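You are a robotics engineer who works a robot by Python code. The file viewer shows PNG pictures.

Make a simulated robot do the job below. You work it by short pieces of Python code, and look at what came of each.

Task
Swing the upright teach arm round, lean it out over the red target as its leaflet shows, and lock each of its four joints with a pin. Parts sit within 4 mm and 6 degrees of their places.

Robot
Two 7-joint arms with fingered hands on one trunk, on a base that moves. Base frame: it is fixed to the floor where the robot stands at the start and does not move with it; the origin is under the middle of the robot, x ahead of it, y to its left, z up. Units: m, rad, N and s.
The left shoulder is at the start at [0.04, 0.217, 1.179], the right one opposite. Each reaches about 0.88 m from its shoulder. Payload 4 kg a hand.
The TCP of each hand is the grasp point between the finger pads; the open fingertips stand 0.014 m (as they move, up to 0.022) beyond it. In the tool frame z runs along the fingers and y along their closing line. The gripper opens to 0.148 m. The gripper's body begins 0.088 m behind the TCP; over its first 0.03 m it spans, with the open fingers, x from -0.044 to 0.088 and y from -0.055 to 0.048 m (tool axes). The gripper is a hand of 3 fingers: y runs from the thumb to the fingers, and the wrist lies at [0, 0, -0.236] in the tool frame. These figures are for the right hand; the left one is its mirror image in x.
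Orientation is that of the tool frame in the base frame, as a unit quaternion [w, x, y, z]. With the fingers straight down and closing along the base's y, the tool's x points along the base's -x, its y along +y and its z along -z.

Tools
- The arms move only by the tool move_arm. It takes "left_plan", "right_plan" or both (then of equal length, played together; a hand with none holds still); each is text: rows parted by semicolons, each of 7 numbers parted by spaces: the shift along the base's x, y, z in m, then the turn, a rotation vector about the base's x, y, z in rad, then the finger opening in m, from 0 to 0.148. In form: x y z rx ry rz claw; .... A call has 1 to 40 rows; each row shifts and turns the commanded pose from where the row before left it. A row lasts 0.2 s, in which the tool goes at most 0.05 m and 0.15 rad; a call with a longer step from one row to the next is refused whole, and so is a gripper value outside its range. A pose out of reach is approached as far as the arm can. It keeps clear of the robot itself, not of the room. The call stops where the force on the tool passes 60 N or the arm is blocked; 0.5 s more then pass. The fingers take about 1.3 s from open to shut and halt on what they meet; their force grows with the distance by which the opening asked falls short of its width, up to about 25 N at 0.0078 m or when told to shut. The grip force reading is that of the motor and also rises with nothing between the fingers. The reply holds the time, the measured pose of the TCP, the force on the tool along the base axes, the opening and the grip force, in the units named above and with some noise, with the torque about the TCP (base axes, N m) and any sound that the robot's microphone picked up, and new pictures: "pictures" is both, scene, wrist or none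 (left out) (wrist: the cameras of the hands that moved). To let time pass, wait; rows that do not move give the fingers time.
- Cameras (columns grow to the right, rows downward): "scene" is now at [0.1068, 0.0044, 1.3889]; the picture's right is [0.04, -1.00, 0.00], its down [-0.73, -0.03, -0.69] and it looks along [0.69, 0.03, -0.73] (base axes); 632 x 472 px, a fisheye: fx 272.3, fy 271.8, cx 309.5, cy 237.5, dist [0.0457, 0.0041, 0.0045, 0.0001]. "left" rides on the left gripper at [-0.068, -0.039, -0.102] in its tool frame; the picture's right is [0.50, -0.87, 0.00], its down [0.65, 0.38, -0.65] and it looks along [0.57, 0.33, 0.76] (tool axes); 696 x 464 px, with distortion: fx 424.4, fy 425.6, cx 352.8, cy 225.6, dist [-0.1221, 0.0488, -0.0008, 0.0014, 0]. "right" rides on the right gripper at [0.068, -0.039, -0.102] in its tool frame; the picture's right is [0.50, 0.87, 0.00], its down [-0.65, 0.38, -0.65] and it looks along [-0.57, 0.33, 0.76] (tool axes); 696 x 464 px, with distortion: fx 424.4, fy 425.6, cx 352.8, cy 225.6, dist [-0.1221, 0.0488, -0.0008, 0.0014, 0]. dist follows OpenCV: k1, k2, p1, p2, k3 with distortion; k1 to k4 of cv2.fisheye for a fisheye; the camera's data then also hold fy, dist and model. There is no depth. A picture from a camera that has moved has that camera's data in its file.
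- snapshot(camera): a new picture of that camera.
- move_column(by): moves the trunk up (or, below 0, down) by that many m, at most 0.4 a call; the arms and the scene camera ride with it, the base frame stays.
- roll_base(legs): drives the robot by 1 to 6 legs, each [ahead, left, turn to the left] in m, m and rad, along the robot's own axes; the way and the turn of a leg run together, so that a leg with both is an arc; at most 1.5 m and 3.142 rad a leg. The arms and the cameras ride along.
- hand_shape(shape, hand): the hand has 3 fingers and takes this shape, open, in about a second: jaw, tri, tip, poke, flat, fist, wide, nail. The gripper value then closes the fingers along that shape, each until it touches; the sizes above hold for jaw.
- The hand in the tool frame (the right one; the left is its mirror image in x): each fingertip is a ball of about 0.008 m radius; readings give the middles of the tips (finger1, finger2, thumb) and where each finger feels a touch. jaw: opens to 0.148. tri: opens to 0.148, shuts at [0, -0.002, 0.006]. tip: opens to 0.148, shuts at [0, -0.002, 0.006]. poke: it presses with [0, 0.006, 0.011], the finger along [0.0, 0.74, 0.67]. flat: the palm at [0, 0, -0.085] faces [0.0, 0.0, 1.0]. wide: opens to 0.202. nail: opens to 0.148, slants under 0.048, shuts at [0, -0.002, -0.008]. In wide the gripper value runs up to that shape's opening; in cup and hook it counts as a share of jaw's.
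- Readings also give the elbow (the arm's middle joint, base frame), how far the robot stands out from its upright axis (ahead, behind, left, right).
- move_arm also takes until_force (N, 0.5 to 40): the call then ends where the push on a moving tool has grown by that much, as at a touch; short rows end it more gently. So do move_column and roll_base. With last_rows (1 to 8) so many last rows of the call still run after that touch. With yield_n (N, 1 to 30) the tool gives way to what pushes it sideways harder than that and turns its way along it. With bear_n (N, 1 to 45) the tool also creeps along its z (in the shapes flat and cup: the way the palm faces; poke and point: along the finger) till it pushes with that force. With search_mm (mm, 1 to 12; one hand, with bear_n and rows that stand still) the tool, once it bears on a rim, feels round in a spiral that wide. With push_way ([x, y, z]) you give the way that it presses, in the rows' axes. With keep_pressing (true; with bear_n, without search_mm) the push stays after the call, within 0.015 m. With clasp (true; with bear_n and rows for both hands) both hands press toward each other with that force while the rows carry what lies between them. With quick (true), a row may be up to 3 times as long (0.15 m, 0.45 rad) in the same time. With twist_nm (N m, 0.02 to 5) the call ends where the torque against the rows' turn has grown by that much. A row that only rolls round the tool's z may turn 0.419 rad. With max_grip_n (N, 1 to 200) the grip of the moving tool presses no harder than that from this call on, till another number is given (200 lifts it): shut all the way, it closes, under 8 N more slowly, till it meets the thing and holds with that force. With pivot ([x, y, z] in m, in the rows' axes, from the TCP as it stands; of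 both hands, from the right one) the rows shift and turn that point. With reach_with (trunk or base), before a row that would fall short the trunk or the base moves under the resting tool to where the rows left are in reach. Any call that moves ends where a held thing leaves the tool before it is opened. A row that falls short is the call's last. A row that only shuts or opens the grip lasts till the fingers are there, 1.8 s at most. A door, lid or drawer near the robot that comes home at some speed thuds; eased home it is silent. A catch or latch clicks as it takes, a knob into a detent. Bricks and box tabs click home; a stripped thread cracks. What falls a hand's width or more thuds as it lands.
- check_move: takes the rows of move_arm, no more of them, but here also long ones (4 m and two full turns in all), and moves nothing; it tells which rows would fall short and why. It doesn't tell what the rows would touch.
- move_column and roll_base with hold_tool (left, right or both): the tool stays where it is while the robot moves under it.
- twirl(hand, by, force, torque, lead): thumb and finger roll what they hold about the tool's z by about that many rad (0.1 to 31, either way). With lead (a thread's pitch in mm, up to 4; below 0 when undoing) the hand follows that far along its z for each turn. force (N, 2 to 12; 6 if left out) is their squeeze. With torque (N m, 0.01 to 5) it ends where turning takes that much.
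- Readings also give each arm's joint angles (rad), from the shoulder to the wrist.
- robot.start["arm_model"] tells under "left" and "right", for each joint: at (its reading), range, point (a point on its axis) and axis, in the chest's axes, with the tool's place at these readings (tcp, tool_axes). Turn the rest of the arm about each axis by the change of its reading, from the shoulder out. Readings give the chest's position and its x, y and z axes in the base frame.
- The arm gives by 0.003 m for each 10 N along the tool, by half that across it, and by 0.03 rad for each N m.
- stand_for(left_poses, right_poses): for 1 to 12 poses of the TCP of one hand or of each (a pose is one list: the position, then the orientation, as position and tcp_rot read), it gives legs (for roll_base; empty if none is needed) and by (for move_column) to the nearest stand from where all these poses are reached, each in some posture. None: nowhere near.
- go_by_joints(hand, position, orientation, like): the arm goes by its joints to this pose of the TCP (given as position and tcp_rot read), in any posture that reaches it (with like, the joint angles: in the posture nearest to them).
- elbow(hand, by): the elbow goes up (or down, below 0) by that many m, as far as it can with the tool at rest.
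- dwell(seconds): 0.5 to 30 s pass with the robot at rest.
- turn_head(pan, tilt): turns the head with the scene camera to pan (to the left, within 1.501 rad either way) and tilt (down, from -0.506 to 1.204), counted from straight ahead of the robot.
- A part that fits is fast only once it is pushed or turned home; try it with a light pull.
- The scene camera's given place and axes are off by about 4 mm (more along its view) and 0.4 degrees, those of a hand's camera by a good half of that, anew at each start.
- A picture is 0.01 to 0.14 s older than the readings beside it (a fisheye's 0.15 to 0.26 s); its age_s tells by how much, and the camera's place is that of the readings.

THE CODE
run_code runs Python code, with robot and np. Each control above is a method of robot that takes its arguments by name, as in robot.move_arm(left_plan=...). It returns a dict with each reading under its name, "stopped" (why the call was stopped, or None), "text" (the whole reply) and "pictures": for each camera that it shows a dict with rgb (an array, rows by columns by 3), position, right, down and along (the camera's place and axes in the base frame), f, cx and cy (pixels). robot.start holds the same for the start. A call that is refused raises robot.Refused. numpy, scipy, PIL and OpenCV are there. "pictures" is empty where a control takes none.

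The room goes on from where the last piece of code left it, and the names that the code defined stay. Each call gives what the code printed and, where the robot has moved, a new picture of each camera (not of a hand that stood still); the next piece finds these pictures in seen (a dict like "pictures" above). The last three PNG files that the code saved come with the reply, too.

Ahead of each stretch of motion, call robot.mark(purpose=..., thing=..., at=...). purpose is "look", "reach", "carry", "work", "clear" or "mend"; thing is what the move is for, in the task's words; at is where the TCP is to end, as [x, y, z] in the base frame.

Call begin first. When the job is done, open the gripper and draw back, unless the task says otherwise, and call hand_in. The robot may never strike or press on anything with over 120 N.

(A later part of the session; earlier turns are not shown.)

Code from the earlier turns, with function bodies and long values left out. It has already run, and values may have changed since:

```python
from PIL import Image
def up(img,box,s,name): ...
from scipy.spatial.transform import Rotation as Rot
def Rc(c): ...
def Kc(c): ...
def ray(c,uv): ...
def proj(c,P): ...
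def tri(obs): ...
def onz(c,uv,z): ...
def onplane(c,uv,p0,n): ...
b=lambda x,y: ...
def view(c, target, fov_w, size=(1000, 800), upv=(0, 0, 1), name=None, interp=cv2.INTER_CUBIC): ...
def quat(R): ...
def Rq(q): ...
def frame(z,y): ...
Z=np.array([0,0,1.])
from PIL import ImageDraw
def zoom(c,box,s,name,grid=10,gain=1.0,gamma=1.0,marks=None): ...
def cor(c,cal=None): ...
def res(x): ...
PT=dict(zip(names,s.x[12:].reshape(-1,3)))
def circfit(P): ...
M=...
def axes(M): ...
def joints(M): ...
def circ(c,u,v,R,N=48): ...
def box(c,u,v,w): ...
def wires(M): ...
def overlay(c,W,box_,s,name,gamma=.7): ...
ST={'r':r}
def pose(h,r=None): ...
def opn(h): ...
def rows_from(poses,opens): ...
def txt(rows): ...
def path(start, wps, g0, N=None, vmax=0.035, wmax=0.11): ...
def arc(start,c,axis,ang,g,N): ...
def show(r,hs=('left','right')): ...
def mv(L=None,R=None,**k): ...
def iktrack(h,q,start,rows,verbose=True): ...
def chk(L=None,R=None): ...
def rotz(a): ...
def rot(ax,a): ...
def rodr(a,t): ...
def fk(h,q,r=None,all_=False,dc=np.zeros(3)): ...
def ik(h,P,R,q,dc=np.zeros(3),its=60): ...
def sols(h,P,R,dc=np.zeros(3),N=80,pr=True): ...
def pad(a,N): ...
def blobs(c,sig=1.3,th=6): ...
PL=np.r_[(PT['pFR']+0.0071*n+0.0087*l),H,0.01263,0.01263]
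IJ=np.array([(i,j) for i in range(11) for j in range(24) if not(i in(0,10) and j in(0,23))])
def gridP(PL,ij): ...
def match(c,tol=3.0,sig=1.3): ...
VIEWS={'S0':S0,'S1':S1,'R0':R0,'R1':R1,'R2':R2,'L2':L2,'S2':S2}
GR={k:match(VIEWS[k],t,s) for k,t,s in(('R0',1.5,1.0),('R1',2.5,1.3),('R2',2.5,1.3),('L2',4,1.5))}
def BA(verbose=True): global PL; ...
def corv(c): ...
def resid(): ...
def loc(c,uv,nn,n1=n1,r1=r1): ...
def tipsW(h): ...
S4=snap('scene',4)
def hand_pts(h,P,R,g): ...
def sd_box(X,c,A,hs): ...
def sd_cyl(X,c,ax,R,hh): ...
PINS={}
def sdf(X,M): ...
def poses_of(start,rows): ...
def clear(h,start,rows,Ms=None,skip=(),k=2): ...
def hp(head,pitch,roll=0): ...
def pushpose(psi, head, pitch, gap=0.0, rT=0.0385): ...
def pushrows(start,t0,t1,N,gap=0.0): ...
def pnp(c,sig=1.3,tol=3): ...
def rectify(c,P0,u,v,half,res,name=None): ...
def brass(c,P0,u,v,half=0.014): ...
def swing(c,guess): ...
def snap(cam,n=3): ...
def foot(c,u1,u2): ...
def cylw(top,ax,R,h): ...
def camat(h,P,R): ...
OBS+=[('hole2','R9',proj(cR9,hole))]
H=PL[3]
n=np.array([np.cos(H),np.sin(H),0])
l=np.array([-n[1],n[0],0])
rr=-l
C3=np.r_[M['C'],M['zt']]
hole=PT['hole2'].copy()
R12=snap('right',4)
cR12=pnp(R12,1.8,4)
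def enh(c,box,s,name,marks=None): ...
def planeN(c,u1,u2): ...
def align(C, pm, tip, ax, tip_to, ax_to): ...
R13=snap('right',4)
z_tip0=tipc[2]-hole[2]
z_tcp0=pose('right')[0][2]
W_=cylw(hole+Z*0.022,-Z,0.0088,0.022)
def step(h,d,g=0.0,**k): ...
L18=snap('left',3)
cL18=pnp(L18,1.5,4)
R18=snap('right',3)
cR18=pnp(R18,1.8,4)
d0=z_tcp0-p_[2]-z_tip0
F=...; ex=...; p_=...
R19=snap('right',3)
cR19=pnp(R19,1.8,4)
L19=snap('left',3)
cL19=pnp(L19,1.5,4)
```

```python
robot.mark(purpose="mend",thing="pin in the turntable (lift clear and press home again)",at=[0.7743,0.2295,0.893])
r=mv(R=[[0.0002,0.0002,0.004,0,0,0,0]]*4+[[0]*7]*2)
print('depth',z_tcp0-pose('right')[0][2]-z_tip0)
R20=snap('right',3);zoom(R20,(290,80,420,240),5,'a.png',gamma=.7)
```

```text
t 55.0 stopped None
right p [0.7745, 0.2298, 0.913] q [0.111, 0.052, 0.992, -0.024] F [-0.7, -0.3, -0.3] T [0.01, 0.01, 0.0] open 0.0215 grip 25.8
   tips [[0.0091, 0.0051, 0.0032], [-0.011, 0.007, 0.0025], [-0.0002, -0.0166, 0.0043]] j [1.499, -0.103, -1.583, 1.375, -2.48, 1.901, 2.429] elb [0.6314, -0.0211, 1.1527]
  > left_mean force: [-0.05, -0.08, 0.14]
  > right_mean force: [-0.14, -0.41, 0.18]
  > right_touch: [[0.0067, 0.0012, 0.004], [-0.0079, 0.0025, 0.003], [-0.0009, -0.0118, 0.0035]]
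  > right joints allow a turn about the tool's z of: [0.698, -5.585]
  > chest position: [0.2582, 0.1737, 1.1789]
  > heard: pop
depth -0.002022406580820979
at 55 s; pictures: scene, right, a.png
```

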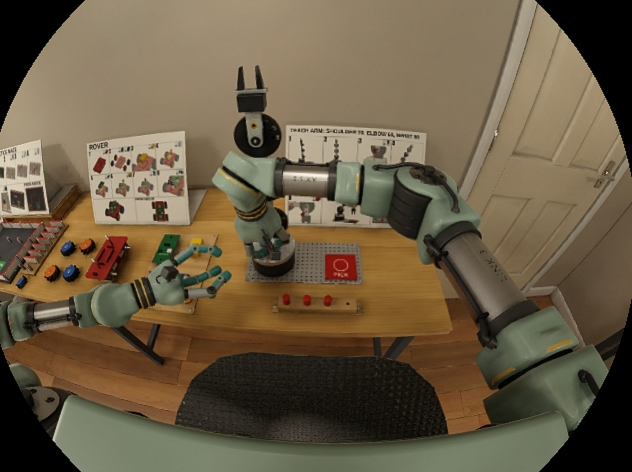

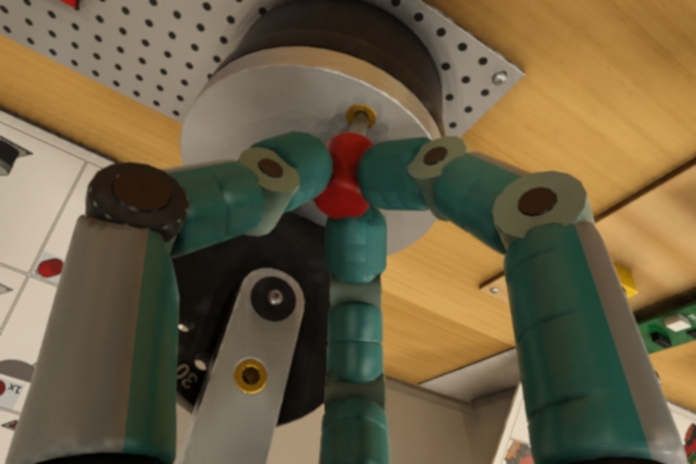

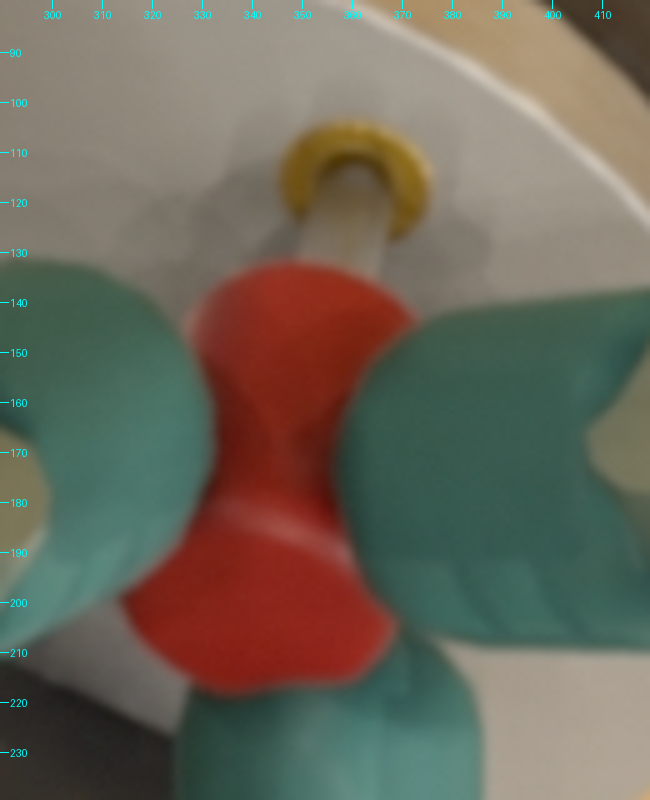

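```python
robot.mark(purpose="work",thing="pin (press home in the turntable)",at=[0.7743,0.2295,0.893])
r=mv(R=[[0,0,-0.0043,0,0,0,0]]*5+[[0,0,-0.002,0,0,0,0]]*2+[[0]*7]*3,until_force=20)
print('depth',z_tcp0-pose('right')[0][2]-z_tip0)
```

```text
t 57.2 stopped None
right p [0.7745, 0.2303, 0.8928] q [0.111, 0.052, 0.992, -0.025] F [-1.0, -1.2, 9.8] T [-0.1, 0.02, 0.0] open 0.0217 grip 25.0
   tips [[0.0086, 0.0039, 0.0023], [-0.011, 0.007, 0.0025], [-0.0002, -0.0166, 0.0043]] j [1.459, -0.11, -1.6, 1.356, -2.501, 1.871, 2.438] elb [0.6324, -0.0203, 1.1379]
  > left_mean force: [-0.03, -0.18, 0.01]
  > right_mean force: [-0.34, -0.82, 10.58]
  > right_touch: [[0.006, 0.0008, 0.0035], [-0.008, 0.0034, 0.0032], [-0.0015, -0.0127, 0.0033]]
  > right joints allow a turn about the tool's z of: [0.698, -5.585]
  > chest position: [0.2562, 0.1714, 1.1796]
  > heard: snap
depth 0.018177593419179017
at 57 s; pictures: scene, right
```

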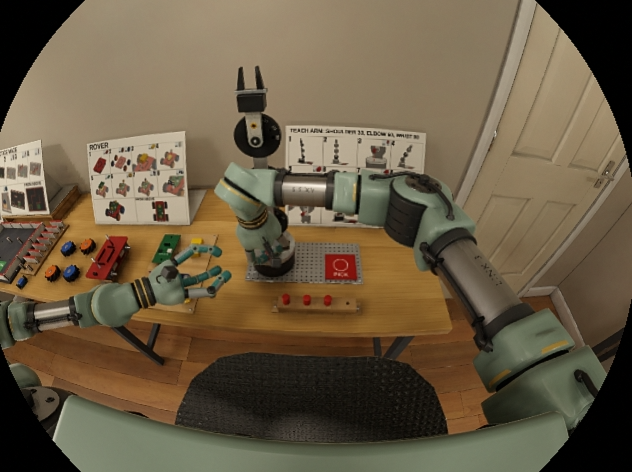

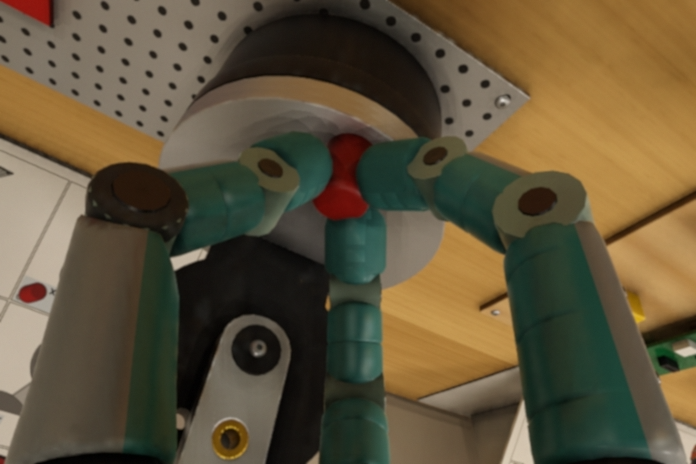

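```python
r=mv(R=[[0,0,0.0035,0,0,0,0],[0,0,0.003,0,0,0,0]]+[[0]*7]*3)
print('depth',z_tcp0-pose('right')[0][2]-z_tip0)
S5=snap('scene',4)
```

```text
t 58.3 stopped None
right p [0.7749, 0.2291, 0.8941] q [0.11, 0.05, 0.992, -0.025] F [1.0, 2.2, -2.1] T [-0.03, 0.04, 0.0] open 0.0213 grip 25.0
   tips [[0.0088, 0.0048, 0.0033], [-0.011, 0.0071, 0.0038], [0.0002, -0.0152, 0.0043]] j [1.463, -0.105, -1.599, 1.365, -2.499, 1.874, 2.44] elb [0.6314, -0.0219, 1.1434]
  > left_mean force: [-0.17, 0.02, -0.05]
  > right_mean force: [-0.2, 1.62, -1.86]
  > right_touch: [[0.0057, 0.0024, 0.0043], [-0.0082, 0.0034, 0.0034], [-0.0014, -0.0113, 0.0037]]
  > right joints allow a turn about the tool's z of: [0.698, -5.585]
  > chest position: [0.2568, 0.1737, 1.1788]
depth 0.01687759341917905
at 58 s; pictures: scene
```

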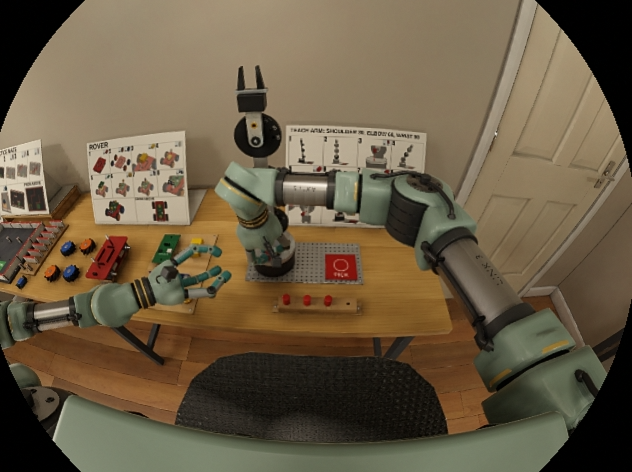

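```python
PINS.pop('pin4');PINS['P0']=(hole+Z*0.011,Z)
M['psi']=H;n1,r1=axes(M);J,U,W=joints(M)
cR20=pnp(R20,1.8,4)
for c in(cR12,cR20):
    P,rad=brass(c,J[0]+n*0.007+Z*0.0305,rr,Z,0.011);print((P-J[0])@np.c_[n,rr,Z],rad)
im,A,B=rectify(cR20,J[0]+n*0.007+Z*0.02,rr,Z,0.05,0.0001);im=Image.fromarray((255*(im/255.)**.7).astype(np.uint8));d=ImageDraw.Draw(im);d.line([(500,0),(500,1000)],fill=(0,255,0));d.line([(0,700),(1000,700)],fill=(0,255,0));im.save('a.png')
S6=S4
overlay(snap('scene',4),wires(M),(215,55,310,160),8,'b.png')
```

```text
match 19 19 off [4.7603 0.8257]
dv [-1.48 -0.15 -1.44  0.2  -1.72 -1.9 ] rms 0.07
[ 0.007  -0.0006  0.0301] 5.482808190261373
[ 0.007  -0.0008  0.0301] 5.52733053796498
at 58 s; pictures: a.png, b.png
```

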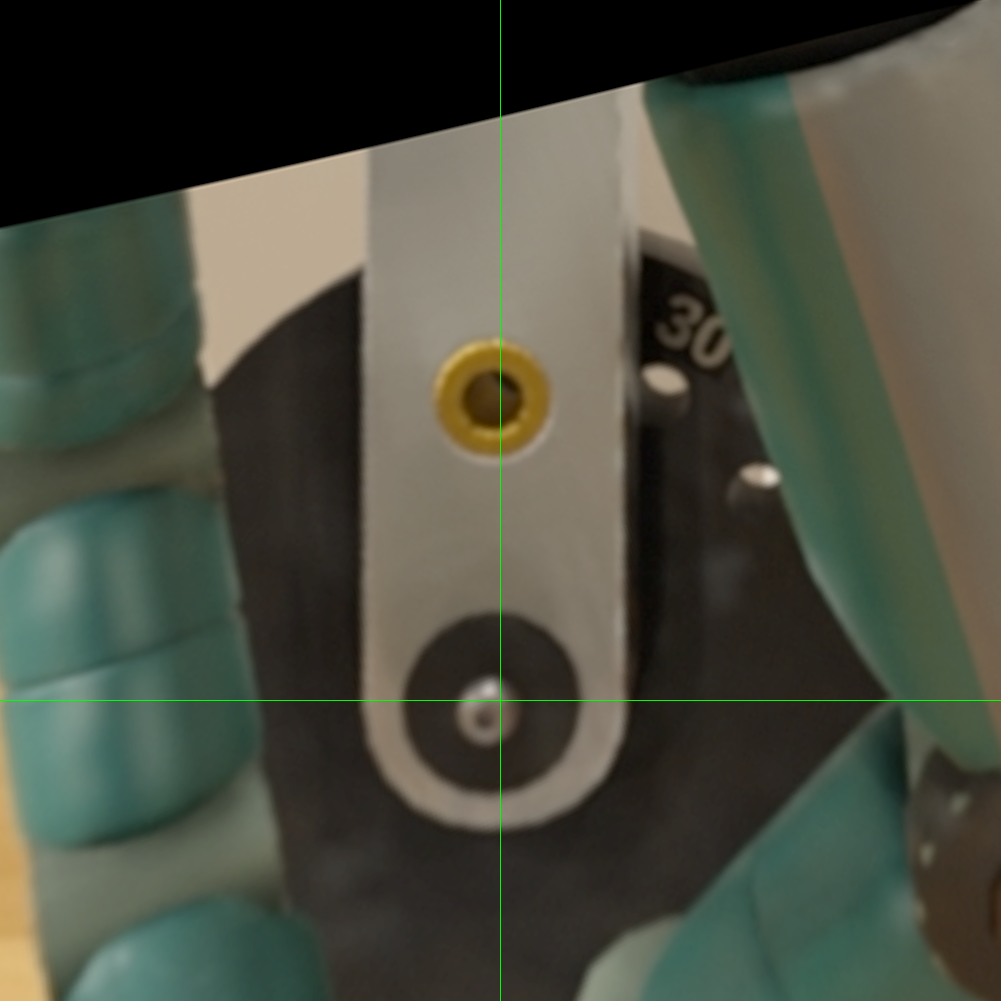

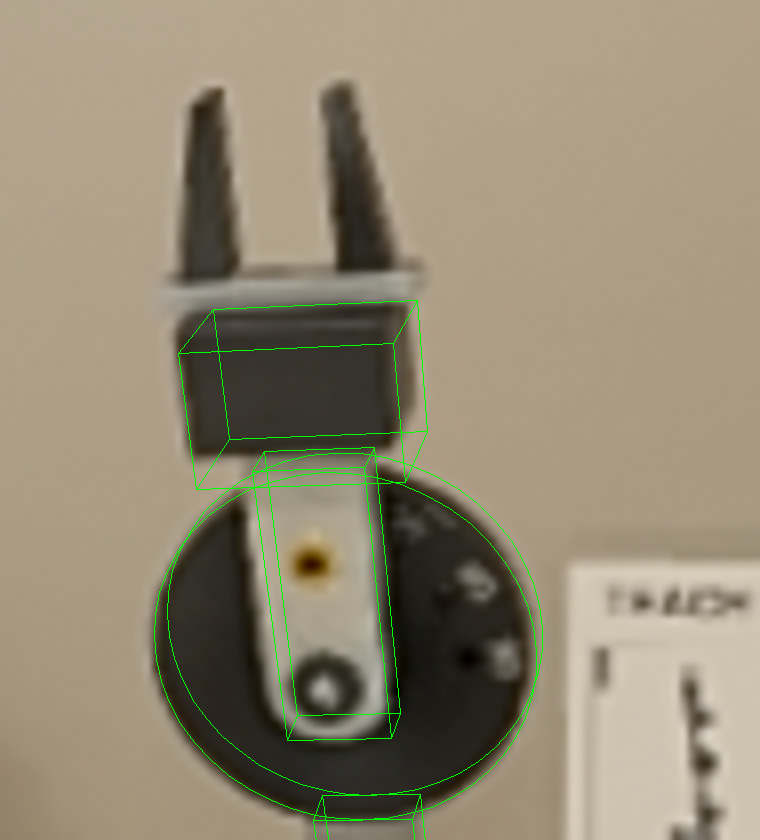

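```python
M['L2']=0.119;J,U,W=joints(M)
Hd=np.degrees(H)
def A(nn,r_,z): return np.r_[M['C'],0]+n*nn+rr*r_+Z*z
def rel(P): return np.r_[(P-C3)@n,(P-C3)@rr,P[2]]
Rg=hp(Hd+90,12);zg=Rg[:,2]
Pg=A(0.0142,0.030,J[1][2]+0.004)-0.006*zg+0.0057*Rg[:,1]
Pg0=Pg-0.003*zg+0.0015*Rg[:,1]
pr=pose('right')
rR=[[0,0,0,0,0,0,0.04]]+path(pr,[(pr[0]-0.006*n+0.03*Z,hp(Hd,74),0.04),(A(-0.058,0.055,0.99),hp(Hd+38,56),0.045),(A(0.004,0.095,1.06),hp(Hd+82,20),0.045),(Pg0-0.03*zg,Rg,0.045),(Pg0,Rg,0.045)],0.04,N=21)
print(np.abs(np.array(rR)[:,:6]).max(0));clear('right',pr,rR)
rc,pe=arc((Pg0,Rg),J[0],n,np.radians(30),0,5)
print(chk(R=rR+rc));o=iktrack('right',ST['r']['right_joint angles'],pr,rR+rc,False);print(np.round(o[21],2),np.round(o[-1],2))
Rd=frame(-Z,l);Rh=frame(n,l)
pl=pose('left');Pp3=PT['pin3']+Z*0.035
rL=path(pl,[(np.array([0.70,0.22,0.935]),hp(-42,20),0.04),(np.array([0.695,0.13,0.93]),hp(-22,42),0.04),(Pp3,Rd,0.036)],0.04,N=18)
clear('left',pl,rL)
Tsh=A(-0.05,0.015,J[0][2]+0.026)
rL2=path((Pp3,Rd),[(np.array([0.72,0.15,0.94]),hp(Hd,45),0),(Tsh,Rh,0)],0,N=12)
o=iktrack('left',ST['r']['left_joint angles'],pl,rL+rL2)
```

```text
[0.0093 0.021  0.0214 0.0648 0.0503 0.1052]
1:turn 7,P0 9 | 2:P0 15,link1 19 | 3:link1 24,P0 26 | 4:link1 28,disc1 31 | 5:link1 32,disc1 32 | 6:link2 31,link1 36 | 7:link2 31,link1 41 | 8:link2 34,link1 43 | 9:link2 39,link1 46 | 10:link2 43,disc1 50 | 11:link2 44,disc1 48 | 12:link2 42,disc1 44 | 13:disc1 38,link2 42 | 14:disc1 33,link2 45 | 15:disc1 31,link2 48 | 16:disc1 31,link2 51 | 17:disc1 33,link2 55 | 18:disc1 35,link2 57 | 19:disc1 33,link2 54 | 20:disc1 25,link2 43 | 21:disc1 13,link2 28 | 22:link2 7,disc1 8
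every row is in reach
[ 1.14  0.39 -1.02  1.36 -1.26  1.06  0.24] [ 0.81  0.31 -0.71  1.11 -0.95  1.35 -0.44]
1:table 78,turn 83 | 2:turn 71,P0 78 | 3:turn 63,P0 63 | 4:P0 57,turn 59 | 5:pin1 56,P0 59 | 6:pin1 49,turn 66 | 7:pin1 47,pin2 57 | 8:pin1 49,pin2 49 | 9:pin2 46,pin1 53 | 10:pin2 44,pin1 57 | 11:pin2 42,pin3 52 | 12:pin2 40,pin3 46 | 13:pin2 39,pin3 41 | 14:pin3 36,pin2 38 | 15:pin3 33,pin2 37 | 16:pin3 30,pin2 36 | 17:pin3 28,pin2 36 | 18:pin3 26,pin2 36
[ 0.99  1.33 -1.65  2.3  -0.71 -0.32 -2.74] [0.45 0.72 1.11] 
[ 1.09  1.24 -1.77  2.37 -0.43 -0.54 -2.89] [0.48 0.7  1.11] 
[ 1.12  1.14 -1.81  2.44 -0.22 -0.79 -2.93] [0.51 0.68 1.09] 
[ 1.11  1.01 -1.8   2.49 -0.05 -1.06 -2.92] [0.54 0.65 1.08] 
[ 1.12  0.88 -1.77  2.52  0.18 -1.34 -2.88] [0.57 0.62 1.06] LIM
[ 1.13  0.73 -1.7   2.53  0.44 -1.62 -2.79] [0.6  0.57 1.05] LIM
[ 1.13  0.58 -1.63  2.51  0.71 -1.89 -2.67] [0.63 0.52 1.04] 
[ 1.13  0.45 -1.56  2.46  0.98 -2.13 -2.51] [0.64 0.48 1.03] 
[ 1.16  0.35 -1.52  2.4   1.23 -2.32 -2.34] [0.65 0.44 1.04] 
[ 1.2   0.31 -1.48  2.33  1.41 -2.32 -2.29] [0.66 0.43 1.05] 
[ 1.24  0.28 -1.46  2.26  1.55 -2.3  -2.27] [0.66 0.41 1.07] 
[ 1.27  0.25 -1.44  2.18  1.67 -2.27 -2.27] [0.67 0.4  1.08] 
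[ 1.29  0.23 -1.43  2.1   1.76 -2.24 -2.28] [0.67 0.4  1.08] 
[ 1.29  0.21 -1.42  2.02  1.85 -2.21 -2.3 ] [0.67 0.39 1.08] 
[ 1.3   0.19 -1.41  1.95  1.92 -2.2  -2.32] [0.67 0.38 1.09] 
[ 1.3   0.18 -1.4   1.88  1.99 -2.18 -2.34] [0.67 0.38 1.09] 
[ 1.3   0.17 -1.4   1.82  2.04 -2.18 -2.36] [0.67 0.37 1.09] 
[ 1.3   0.16 -1.4   1.78  2.09 -2.17 -2.37] [0.67 0.37 1.08] 
[ 1.31  0.18 -1.41  1.85  2.03 -2.18 -2.32] [0.67 0.38 1.09] 
[ 1.33  0.2  -1.43  1.94  1.96 -2.2  -2.26] [0.67 0.39 1.1 ] 
[ 1.35  0.23 -1.47  2.04  1.87 -2.23 -2.18] [0.68 0.39 1.1 ] 
[ 1.37  0.25 -1.51  2.13  1.77 -2.27 -2.1 ] [0.68 0.4  1.11] 
[ 1.38  0.27 -1.57  2.22  1.66 -2.34 -2.  ] [0.68 0.41 1.11] 
[ 1.38  0.3  -1.65  2.29  1.53 -2.43 -1.9 ] [0.67 0.42 1.11] 
[ 1.35  0.32 -1.73  2.34  1.39 -2.53 -1.82] [0.67 0.43 1.1 ] 
[ 1.31  0.35 -1.82  2.36  1.21 -2.61 -1.78] [0.67 0.44 1.08] 
[ 1.29  0.37 -1.91  2.35  1.02 -2.64 -1.76] [0.66 0.45 1.07] 
[ 1.29  0.39 -2.02  2.32  0.85 -2.65 -1.72] [0.66 0.46 1.07] 
[ 1.29  0.4  -2.1   2.27  0.72 -2.66 -1.67] [0.66 0.46 1.07] 
[ 1.29  0.4  -2.16  2.22  0.63 -2.68 -1.63] [0.66 0.46 1.07]
at 58 s; pictures: scene
```

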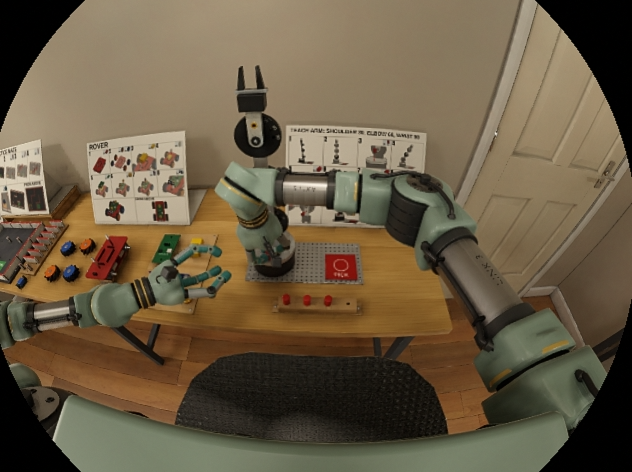

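```python
rL=path(pl,[(np.array([0.715,0.21,0.935]),hp(-46,18),0.04),(np.array([0.705,0.12,0.925]),hp(-25,40),0.04),(Pp3,Rd,0.036)],0.04,N=17)
clear('left',pl,rL)
o=iktrack('left',ST['r']['left_joint angles'],pl,rL,False);print(np.round(np.max(o,0),2),np.round(np.min(o,0),2),np.round(o[-1],2))
rLd=[[0]*6+[0.04]]*11+rL
print(chk(L=rLd,R=pad(rR,len(rLd))))
rL2=path((Pp3,Rd),[(np.array([0.72,0.15,0.94]),hp(Hd,45),0),(Tsh,Rh,0)],0,N=12)
print(chk(L=rLd+rL2,R=pad(rR,len(rLd)+12)))
def hh(L,R,sl,sr):
    o=[]
    for (P,Rl,g),(P2,R2_,g2) in zip(poses_of(sl,L),poses_of(sr,R)):
        X,a=hand_pts('left',P,Rl,g);Y,b=hand_pts('right',P2,R2_,g2)
        o.append(round(1000*(np.linalg.norm(X[:,None]-Y[None],axis=2)-a[:,None]-b[None]).min()))
    print('hand to hand',o)
hh(rLd+rL2,pad(rR,len(rLd)+12),pl,pr)
```

```text
1:table 78,turn 79 | 2:turn 62,P0 67 | 3:P0 48,turn 50 | 4:P0 40,turn 45 | 5:P0 47,turn 48 | 6:pin1 46,turn 57 | 7:pin1 44,pin2 52 | 8:pin2 45,pin1 47 | 9:pin2 42,pin1 52 | 10:pin2 39,pin3 48 | 11:pin2 36,pin3 41 | 12:pin2 35,pin3 36 | 13:pin3 32,pin2 34 | 14:pin3 29,pin2 34 | 15:pin3 28,pin2 34 | 16:pin3 27,pin2 35 | 17:pin3 26,pin2 36
[ 1.36  1.31 -1.48  2.46  2.07 -0.31 -2.35] [ 0.99  0.17 -1.82  1.78 -0.75 -2.15 -2.91] [ 1.36  0.17 -1.48  1.78  2.07 -2.05 -2.42]
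every row is in reach
every row is in reach
hand to hand [42, 38, 40, 48, 59, 74, 91, 108, 123, 132, 143, 134, 121, 105, 94, 89, 86, 81, 76, 68, 64, 62, 53, 46, 43, 43, 45, 46, 39, 33, 33, 39, 50, 59, 62, 65, 66, 66, 66, 67]
at 58 s; pictures: scene
```

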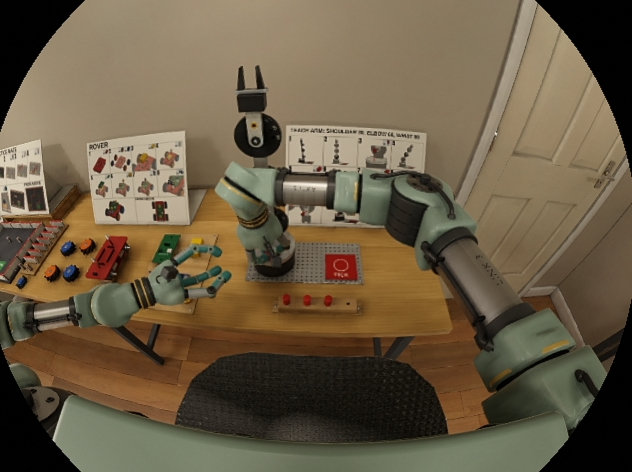

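```python
robot.mark(purpose="clear",thing="pin in the turntable",at=list(map(float,pr[0])))
r=mv(R=rR[:1])
robot.mark(purpose="reach",thing="teach arm's elbow disc (right hand) and the shoulder's pin (left hand)",at=list(map(float,Pg)))
pr=pose('right')
rR=path(pr,[(pr[0]-0.006*n+0.03*Z,hp(Hd,74),0.04),(A(-0.058,0.055,0.99),hp(Hd+38,56),0.045),(A(0.004,0.095,1.06),hp(Hd+82,20),0.045),(Pg0-0.03*zg,Rg,0.045),(Pg0,Rg,0.045)],0.04,N=22)
rLd=[[0]*6+[0.04]]*10+rL
hh(rLd,pad(rR,len(rLd)),pl,pr)
assert chk(L=rLd,R=pad(rR,len(rLd)))=='every row is in reach'
r=mv(L=rLd,R=pad(rR,len(rLd)));CL=(Pp3,Rd);CR=(Pg0,Rg)
for h,c in(('left',CL),('right',CR)): print(h,c[0]-pose(h)[0],Rot.from_matrix(c[1]@pose(h)[1].T).as_rotvec())
print([rel(t) for t in tipsW('right')])
R21=snap('right',3);L21=snap('left',3)
W_=[]
for k in('pin1','pin2','pin3'): W_+=cylw(PT[k],-Z,0.0085,0.0215)
overlay(L21,W_,(180,20,520,300),3.6,'a.png',gamma=.8)
overlay(R21,wires(M),(0,0,696,464),1.8,'b.png',gamma=.7)
```

```text
t 59.6 stopped None
right p [0.7759, 0.2284, 0.8946] q [0.11, 0.052, 0.992, -0.024] F [-0.2, -1.0, -0.1] T [0.01, -0.03, 0.01] open 0.0406 grip 0.0
   tips [[0.023, 0.0127, 0.004], [-0.0233, 0.0148, 0.0054], [-0.0002, -0.028, 0.0066]] j [1.464, -0.105, -1.599, 1.365, -2.499, 1.874, 2.44] elb [0.6318, -0.0232, 1.1399]
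  > left_mean force: [-0.13, -0.03, 0.21]
  > right_mean force: [-0.08, 0.62, -0.6]
  > right joints allow a turn about the tool's z of: [0.698, -5.585]
  > chest position: [0.2565, 0.1733, 1.1788]
hand to hand [39, 41, 48, 58, 71, 87, 103, 118, 128, 137, 127, 114, 98, 87, 82, 79, 76, 75, 71, 67, 63, 53, 46, 43, 43, 45, 46]
t 66.5 stopped None
left p [0.6666, 0.0946, 0.8901] q [0.001, 0.057, 0.998, 0.0] F [0.0, 0.0, -0.1] T [-0.01, -0.02, -0.04] open 0.0355 grip 0.0
   tips [[-0.0223, 0.013, 0.0055], [0.0224, 0.013, 0.0064], [-0.0002, -0.0264, 0.0063]] j [1.442, 0.178, -1.588, 1.812, 2.04, -1.899, -2.464] elb [0.6825, 0.3722, 1.1333]
right p [0.8242, 0.1826, 1.0593] q [0.468, -0.518, 0.579, 0.42] F [0.4, -0.2, -0.3] T [-0.02, 0.01, 0.0] open 0.0446 grip 0.0
   tips [[0.0262, 0.0153, 0.006], [-0.0259, 0.0149, 0.0053], [-0.0006, -0.0309, 0.0061]] j [1.136, 0.398, -1.023, 1.412, -1.283, 1.025, 0.284] elb [0.5719, -0.2052, 1.0519]
  > left joints allow a turn about the tool's z of: [1.047, -6.283]
  > right joints allow a turn about the tool's z of: [4.014, -3.316]
  > chest position: [0.2598, 0.169, 1.1824]
left [-0.0001 -0.0008 -0.    ] [0.0001 0.002  0.0062]
right [ 0.0019 -0.001  -0.0005] [ 0.0003 -0.0016  0.0019]
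[array([-0.0103,  0.0375,  1.0324]), array([-0.0098,  0.0274,  1.0835]), array([0.0359, 0.0319, 1.0586])]
at 66 s; pictures: scene, right, left, a.png, b.png
```

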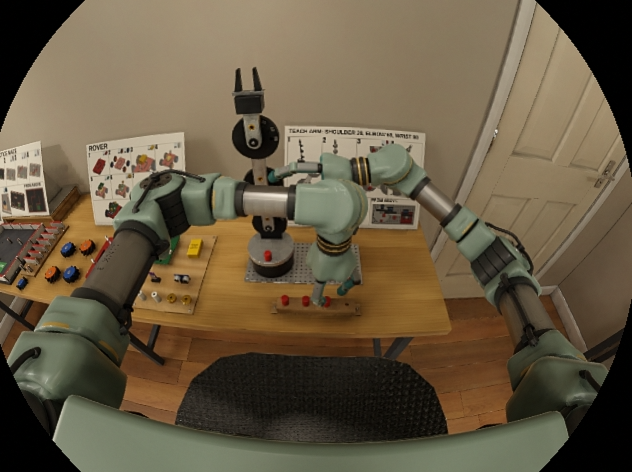

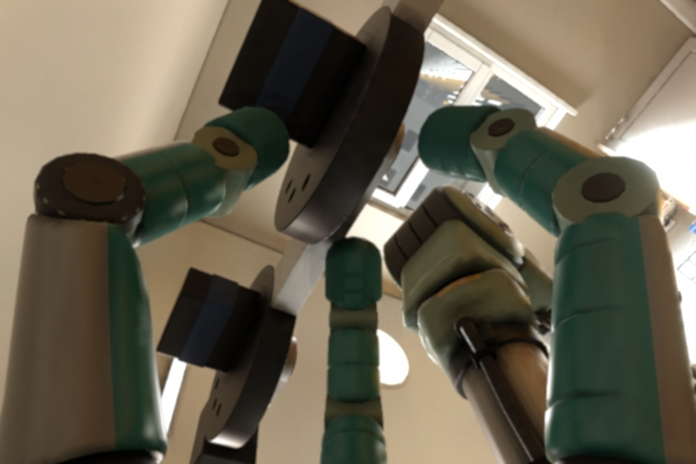

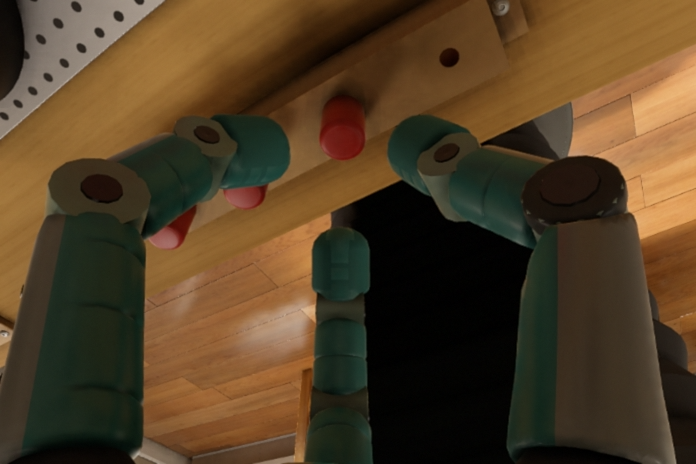

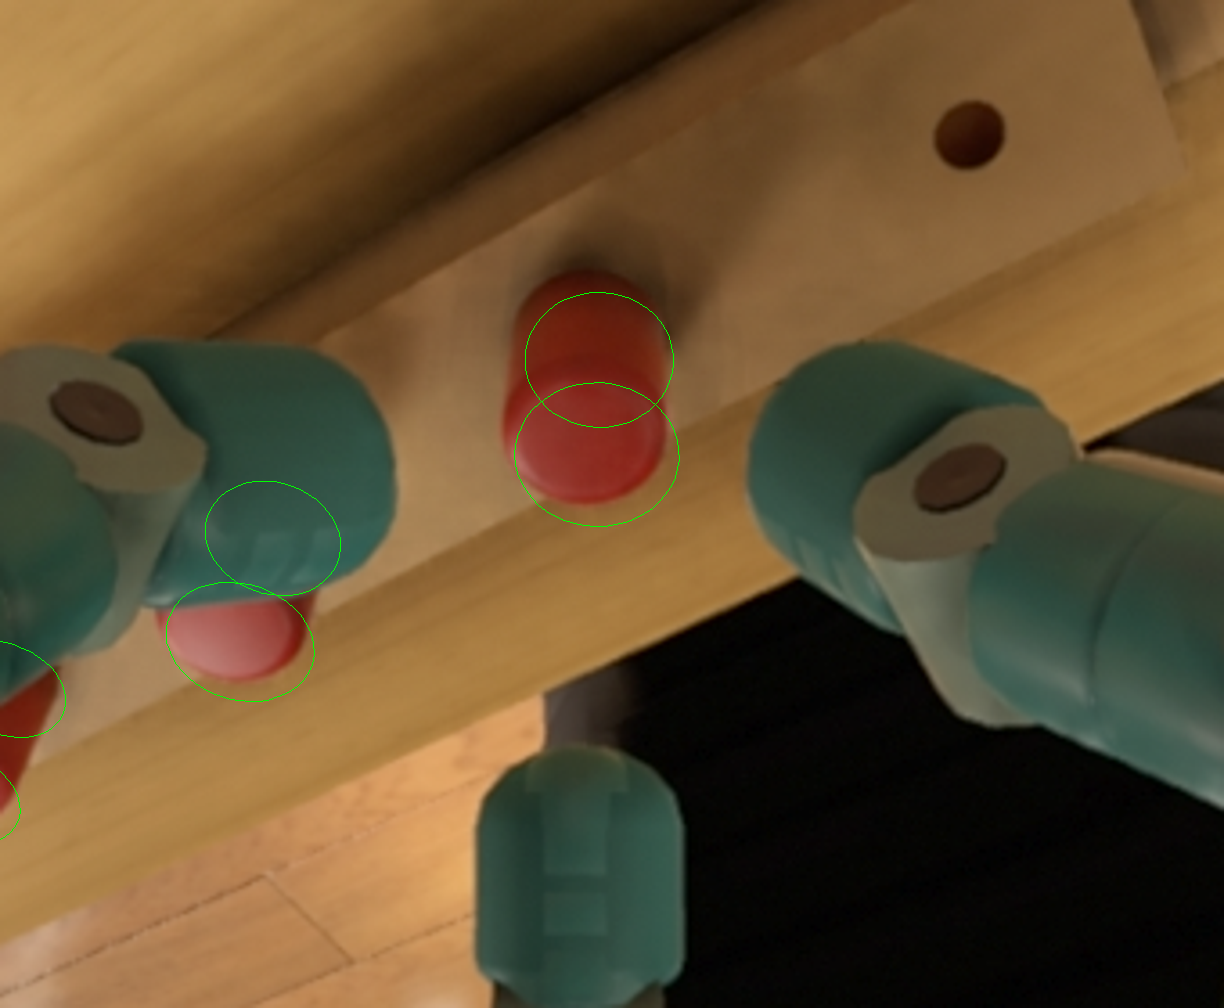

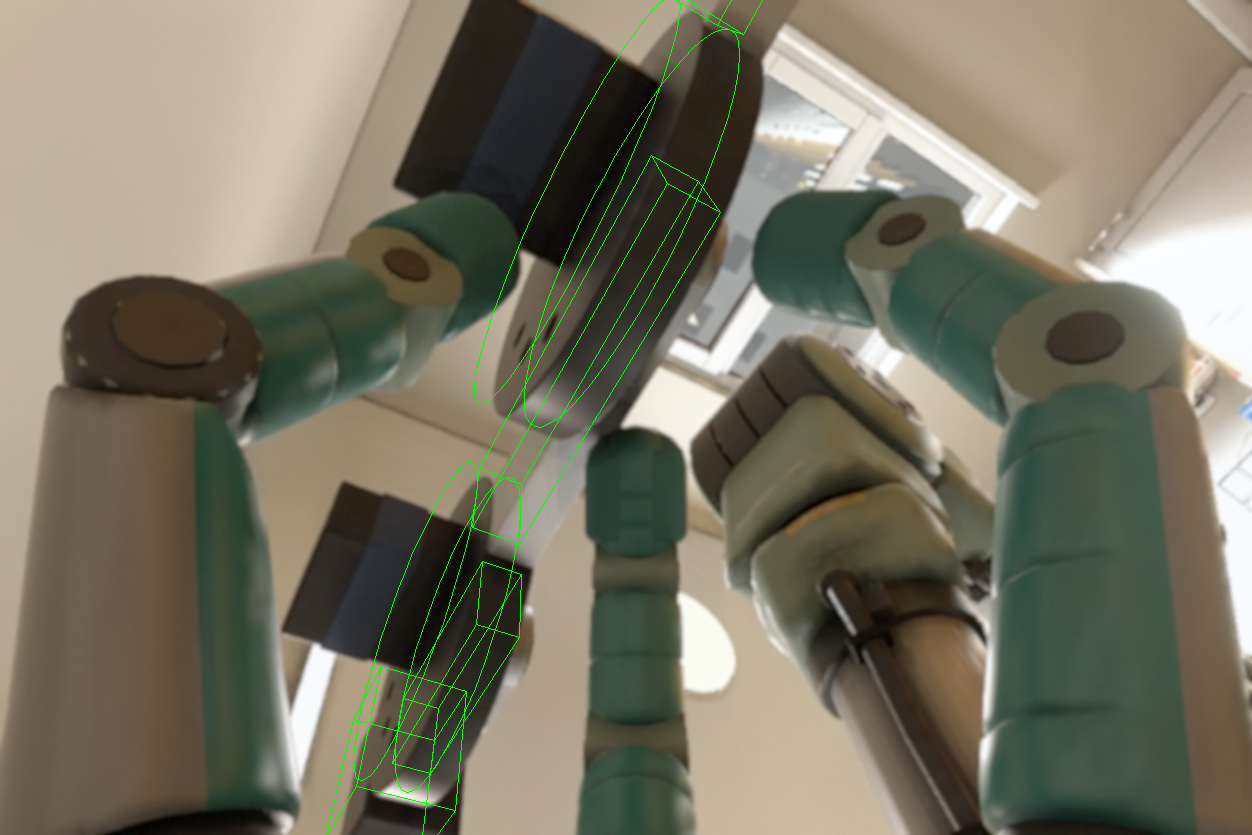

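```python
z21=zoom(L21,(200,70,400,230),6,'a.png',20,gamma=.8)
z21b=zoom(L21,(0,0,180,150),6,'b.png',20,gamma=.8,marks=proj(cor(L21),gridP(PL,IJ[(IJ[:,0]<6)&(IJ[:,1]>5)&(IJ[:,1]<20)])))
z21r=zoom(R21,(200,0,460,270),4.5,'c.png',20,gamma=.6)
```

```text
at 66 s; pictures: a.png, b.png, c.png
```

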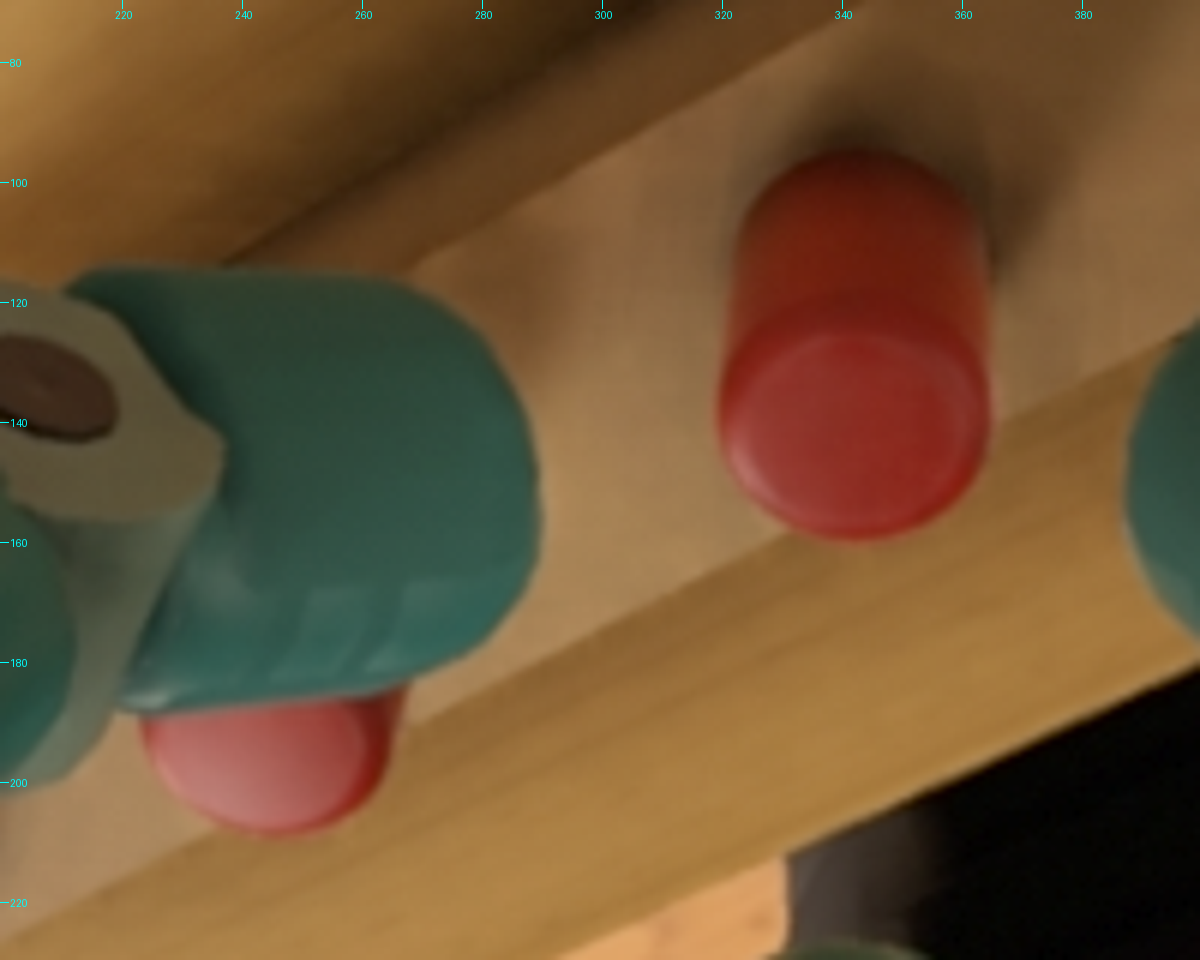

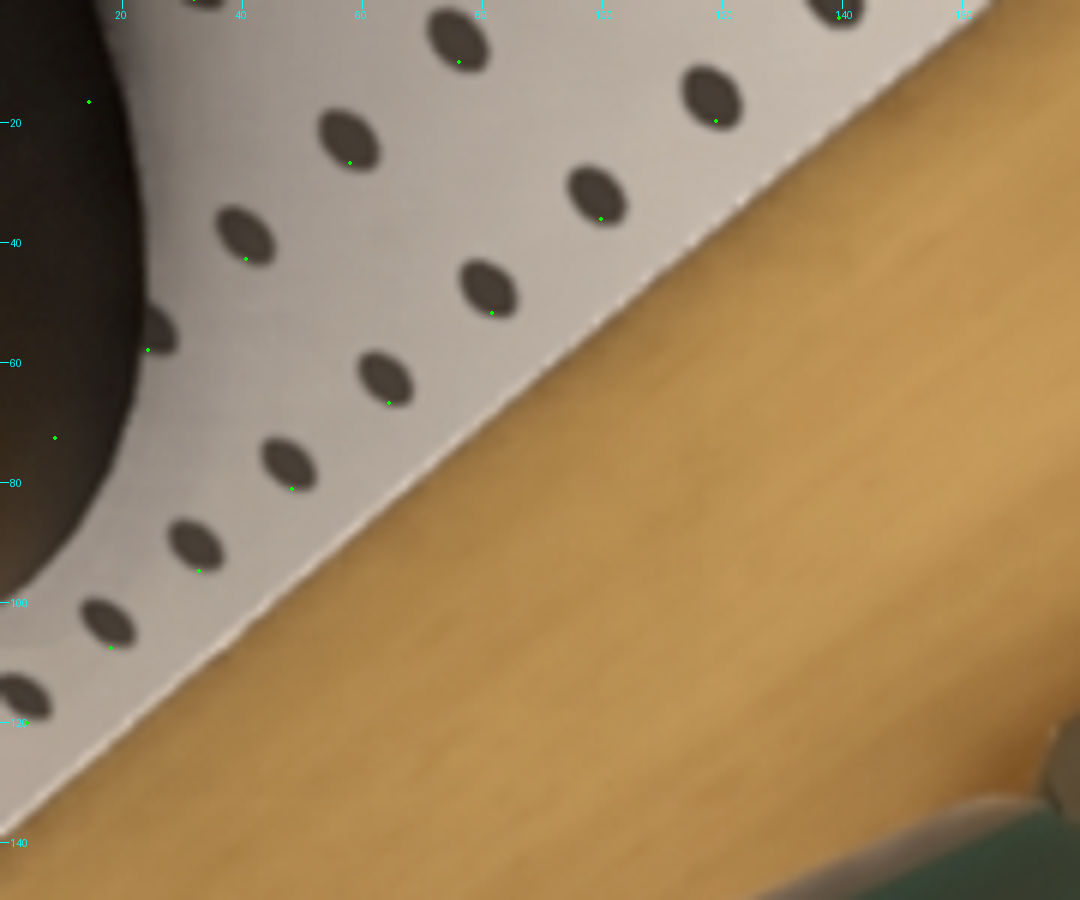

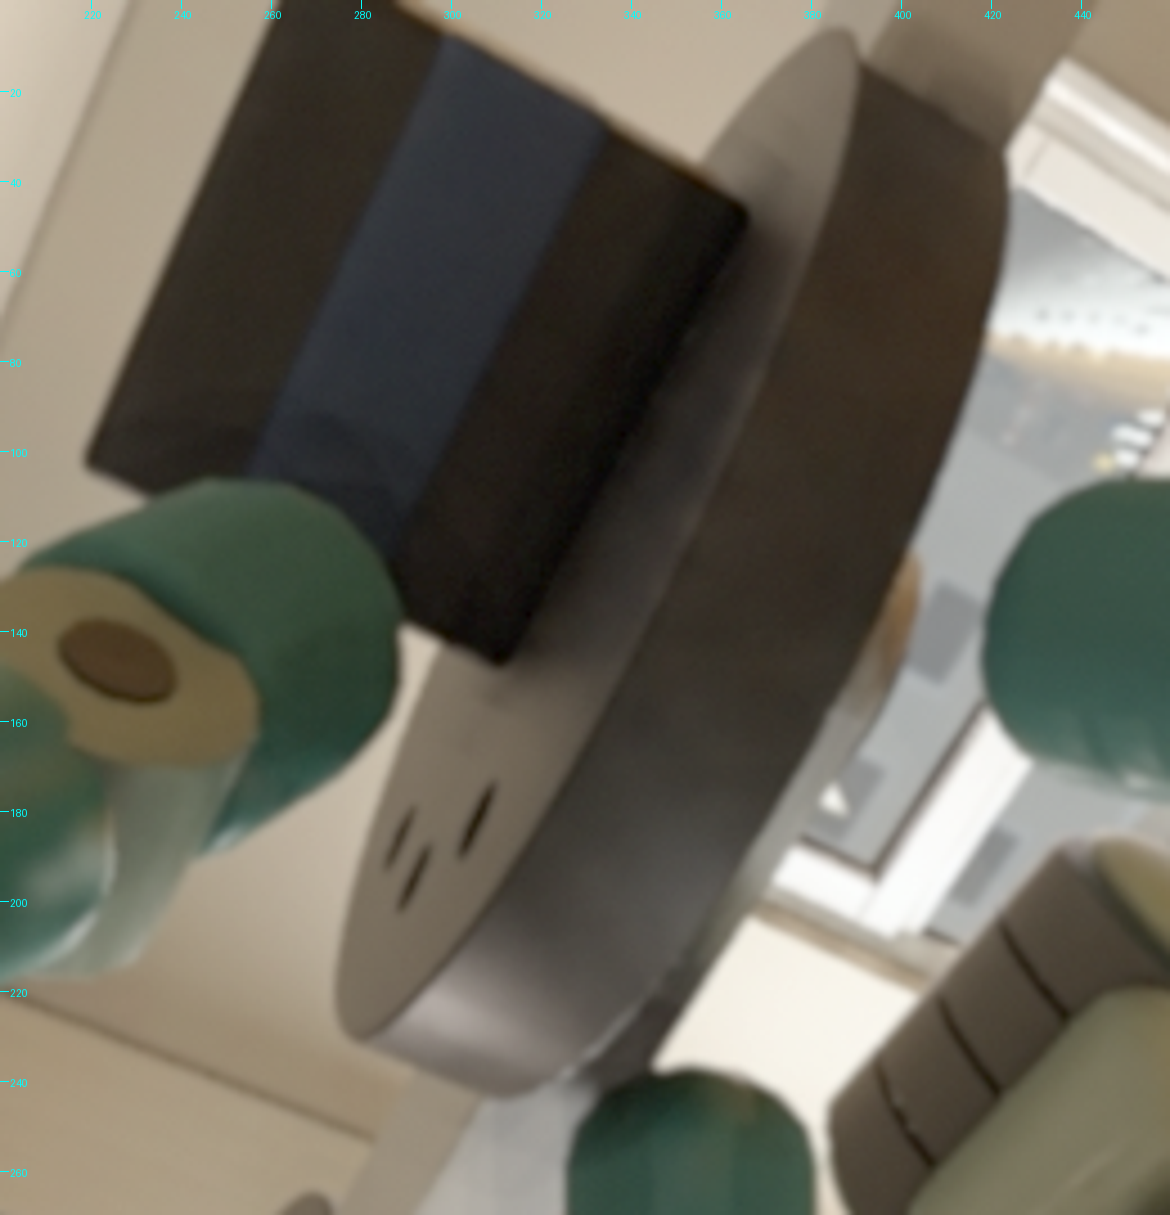

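```python
def toij(P):
    d=np.atleast_2d(P)-PL[:3];return np.c_[d@n/PL[4],d@l/PL[5],d[:,2]/PL[4]]
def gridP(PL,ij):
    a=np.array([np.cos(PL[3]),np.sin(PL[3]),0]);b=np.array([-a[1],a[0],0]);o=PL[:3]+ij[:,:1]*PL[4]*a+ij[:,1:2]*PL[5]*b
    return o+ij[:,2:3]*PL[4]*Z if ij.shape[1]>2 else o
uvs=np.array([z21b(*u) for u in[(458,39),(349,139),(245,235),(711,96),(597,195),(488,288),(385,378),(288,463),(196,544),(108,622)]])
pg=proj(cor(L21),gridP(PL,IJ));ij=IJ[[np.linalg.norm(pg-(u+[0.4,3.9]),axis=1).argmin() for u in uvs]];print(ij.tolist())
VIEWS['L21']=L21;GR['L21']=(ij,uvs)
OBS+=[('pin3','L21',np.array(z21(855,432))),('pin2','L21',np.array(z21(256,752)))]
hb=np.array([J[1]+n*0.0203+0.030*(np.cos(t)*Z+np.sin(t)*rr) for t in np.radians([90,60,30])])
VIEWS['R21']=R21;GR['R21']=(toij(hb),np.array([z21r(478,820),z21r(414,879),z21r(400,838)]))
print(proj(cor(R21),hb)-GR['R21'][1])
for k,c in(('R12',R12),('R13',R13),('R20',R20)): VIEWS[k]=c;GR[k]=c['grid']
OBS+=[('hole2','R12',proj(cR12,swing(cR12,-6)))]
keep=dict(C=toij(C3),S=toij(J[0]));old={k:v.copy() for k,v in PT.items()}
BA();resid()
print({k:np.round((PT[k]-old[k])*1000,1) for k in old})
```

```text
[[1, 13], [1, 14], [1, 15], [0, 12], [0, 13], [0, 14], [0, 15], [0, 16], [0, 17], [0, 18]]
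[[  8.7082 -43.0787]
 [  1.5359 -20.5901]
 [ -8.0575   1.6253]]
hole [0.7781 0.2259 0.8742] ring r 5.5 R 0.0455 psi -6.33 target -6.18
rms 2.115338274388828 plate [ 0.7357 -0.0014  0.8081 -0.1076  0.0127  0.0127] -6.1626774085736855 [12.729  12.6945]
scene [-0.0002  0.0008  0.0008 -0.0037  0.0035 -0.0012]
right [ 0.0008  0.003  -0.0005 -0.0006 -0.0008 -0.0041]
left [ 0.0033 -0.0001 -0.0016  0.0013  0.0026 -0.0001]
S0 [ 0.1088  0.081  -0.0146 -0.5898  1.0147  0.022 ]
S1 [-0.1196 -0.0481 -0.0158  0.3219 -0.8181 -0.0159]
R0 [ 0.0265 -0.0552 -0.0022  0.3136  0.4251 -0.0536]
R1 [ 0.0606  0.3686 -0.0646 -1.4737 -0.2492  0.2193]
R2 [ 0.4647  0.7139  0.0942 -0.6419  0.9785  0.5097]
L2 [-0.0252 -0.2565 -0.1523  0.3738 -0.0316 -0.2883]
S2 [-0.  0. -0. -0. -0.  0.]
L10 [-0.1712 -0.0057  0.0091  0.2272  0.1971  0.5983]
R10 [-0.041  -0.2916  0.5017  0.9783 -0.0653 -0.5271]
L5 [-0.2456 -0.2454 -0.0345  0.5173 -0.857   0.534 ]
R9 [-0.0353  0.0872  0.2185  0.2197 -0.0651  0.8759]
L21 [ 0.8423  1.0783  0.1436 -0.9289  0.846  -1.4682]
R21 [ 0.5487 -5.6545 -0.2913  0.916   0.1849  0.1868]
R12 [-0.537  -0.021  -0.1201 -0.0222 -0.5315 -1.1019]
R13 [ 0.1585  0.0445  0.1601 -0.1943  0.4502  0.5256]
R20 [-1.0499  0.3254 -0.6041 -0.3626 -1.3788 -1.3956]
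hole [0.8049 0.2633 0.8738]
hole2 [0.7776 0.2262 0.8739]
pBR [ 0.8669 -0.0238  0.8076]
pFL [0.7604 0.2972 0.8079]
pFR [ 0.7271 -0.0089  0.8078]
pin1 [0.676  0.1887 0.8544]
pin2 [0.6711 0.1419 0.8546]
pin3 [0.666  0.094  0.8544]
pin4 [0.6603 0.0462 0.8543]
tBL [0.8322 0.0797 0.8115]
tBR [ 0.8231 -0.0032  0.8116]
tFL [0.7476 0.0882 0.8116]
tFR [0.7391 0.006  0.8115]
tgt [0.7901 0.042  0.8117]
[2.0086 2.1018 1.9888 2.8153 2.7253 2.5662 0.5322 0.7152 0.5446 0.8057 0.9215 0.8434 0.6163 0.5775 0.5268 1.0509 1.215  1.0706 0.4973 0.5657 0.7099
 1.0065 0.0156 0.0128]
S0 {}
S1 {}
R0 {}
  grid [ 0.01   -0.0178] [0.0754 0.0875]
R1 {'pin2': (0.8, 0.7), 'tFR': (-0.0, -0.7), 'tBL': (0.7, -0.0)}
  grid [-0.006   0.0067] [0.0685 0.0824]
R2 {'tFR': (0.0, 0.7)}
  grid [-0.0012 -0.0098] [0.0687 0.0875]
L2 {}
  grid [-0.0033  0.0061] [0.1606 0.0798]
S2 {}
L10 {}
  grid [0.0036 0.0018] [0.1018 0.0771]
R10 {}
  grid [-0.0022 -0.0067] [0.1292 0.0834]
L5 {}
  grid [-0.0082 -0.005 ] [0.1146 0.0992]
R9 {}
  grid [-0.0005 -0.0028] [0.0627 0.0877]
L21 {'pin2': (1.0, -0.8)}
  grid [-0.0297  0.0943] [0.1992 0.1958]
R21 {}
  grid [-0.7305  1.0817] [ 6.5991 16.6308]
R12 {}
  grid [-0.0134  0.0055] [0.0806 0.1276]
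R13 {}
  grid [0.0101 0.0023] [0.0687 0.0958]
R20 {}
  grid [-0.0286  0.0152] [0.0935 0.0694]
{'pin1': array([-0.7,  0.2, -0.4]), 'pin2': array([-0.5,  0.7, -0.4]), 'pin3': array([-0.5,  0.2, -0.6]), 'pin4': array([-0.7, -0.2, -0.5]), 'tgt': array([-0.3, -0.2, -0.4]), 'hole': array([-0.4,  0.5, -0.3]), 'tFR': array([-0.5, -0.3, -0.4]), 'tFL': array([-0.5, -0.1, -0.4]), 'tBR': array([-0.2, -0.3, -0.4]), 'tBL': array([-0.2, -0.1, -0.4]), 'pFL': array([-0.5,  0.4, -0.4]), 'pFR': array([-0.5, -0.4, -0.5]), 'pBR': array([-0.1, -0.3, -0.4]), 'hole2': array([-0.4,  0.5, -0.3])}
at 66 s; pictures: none, as the robot has not moved
```

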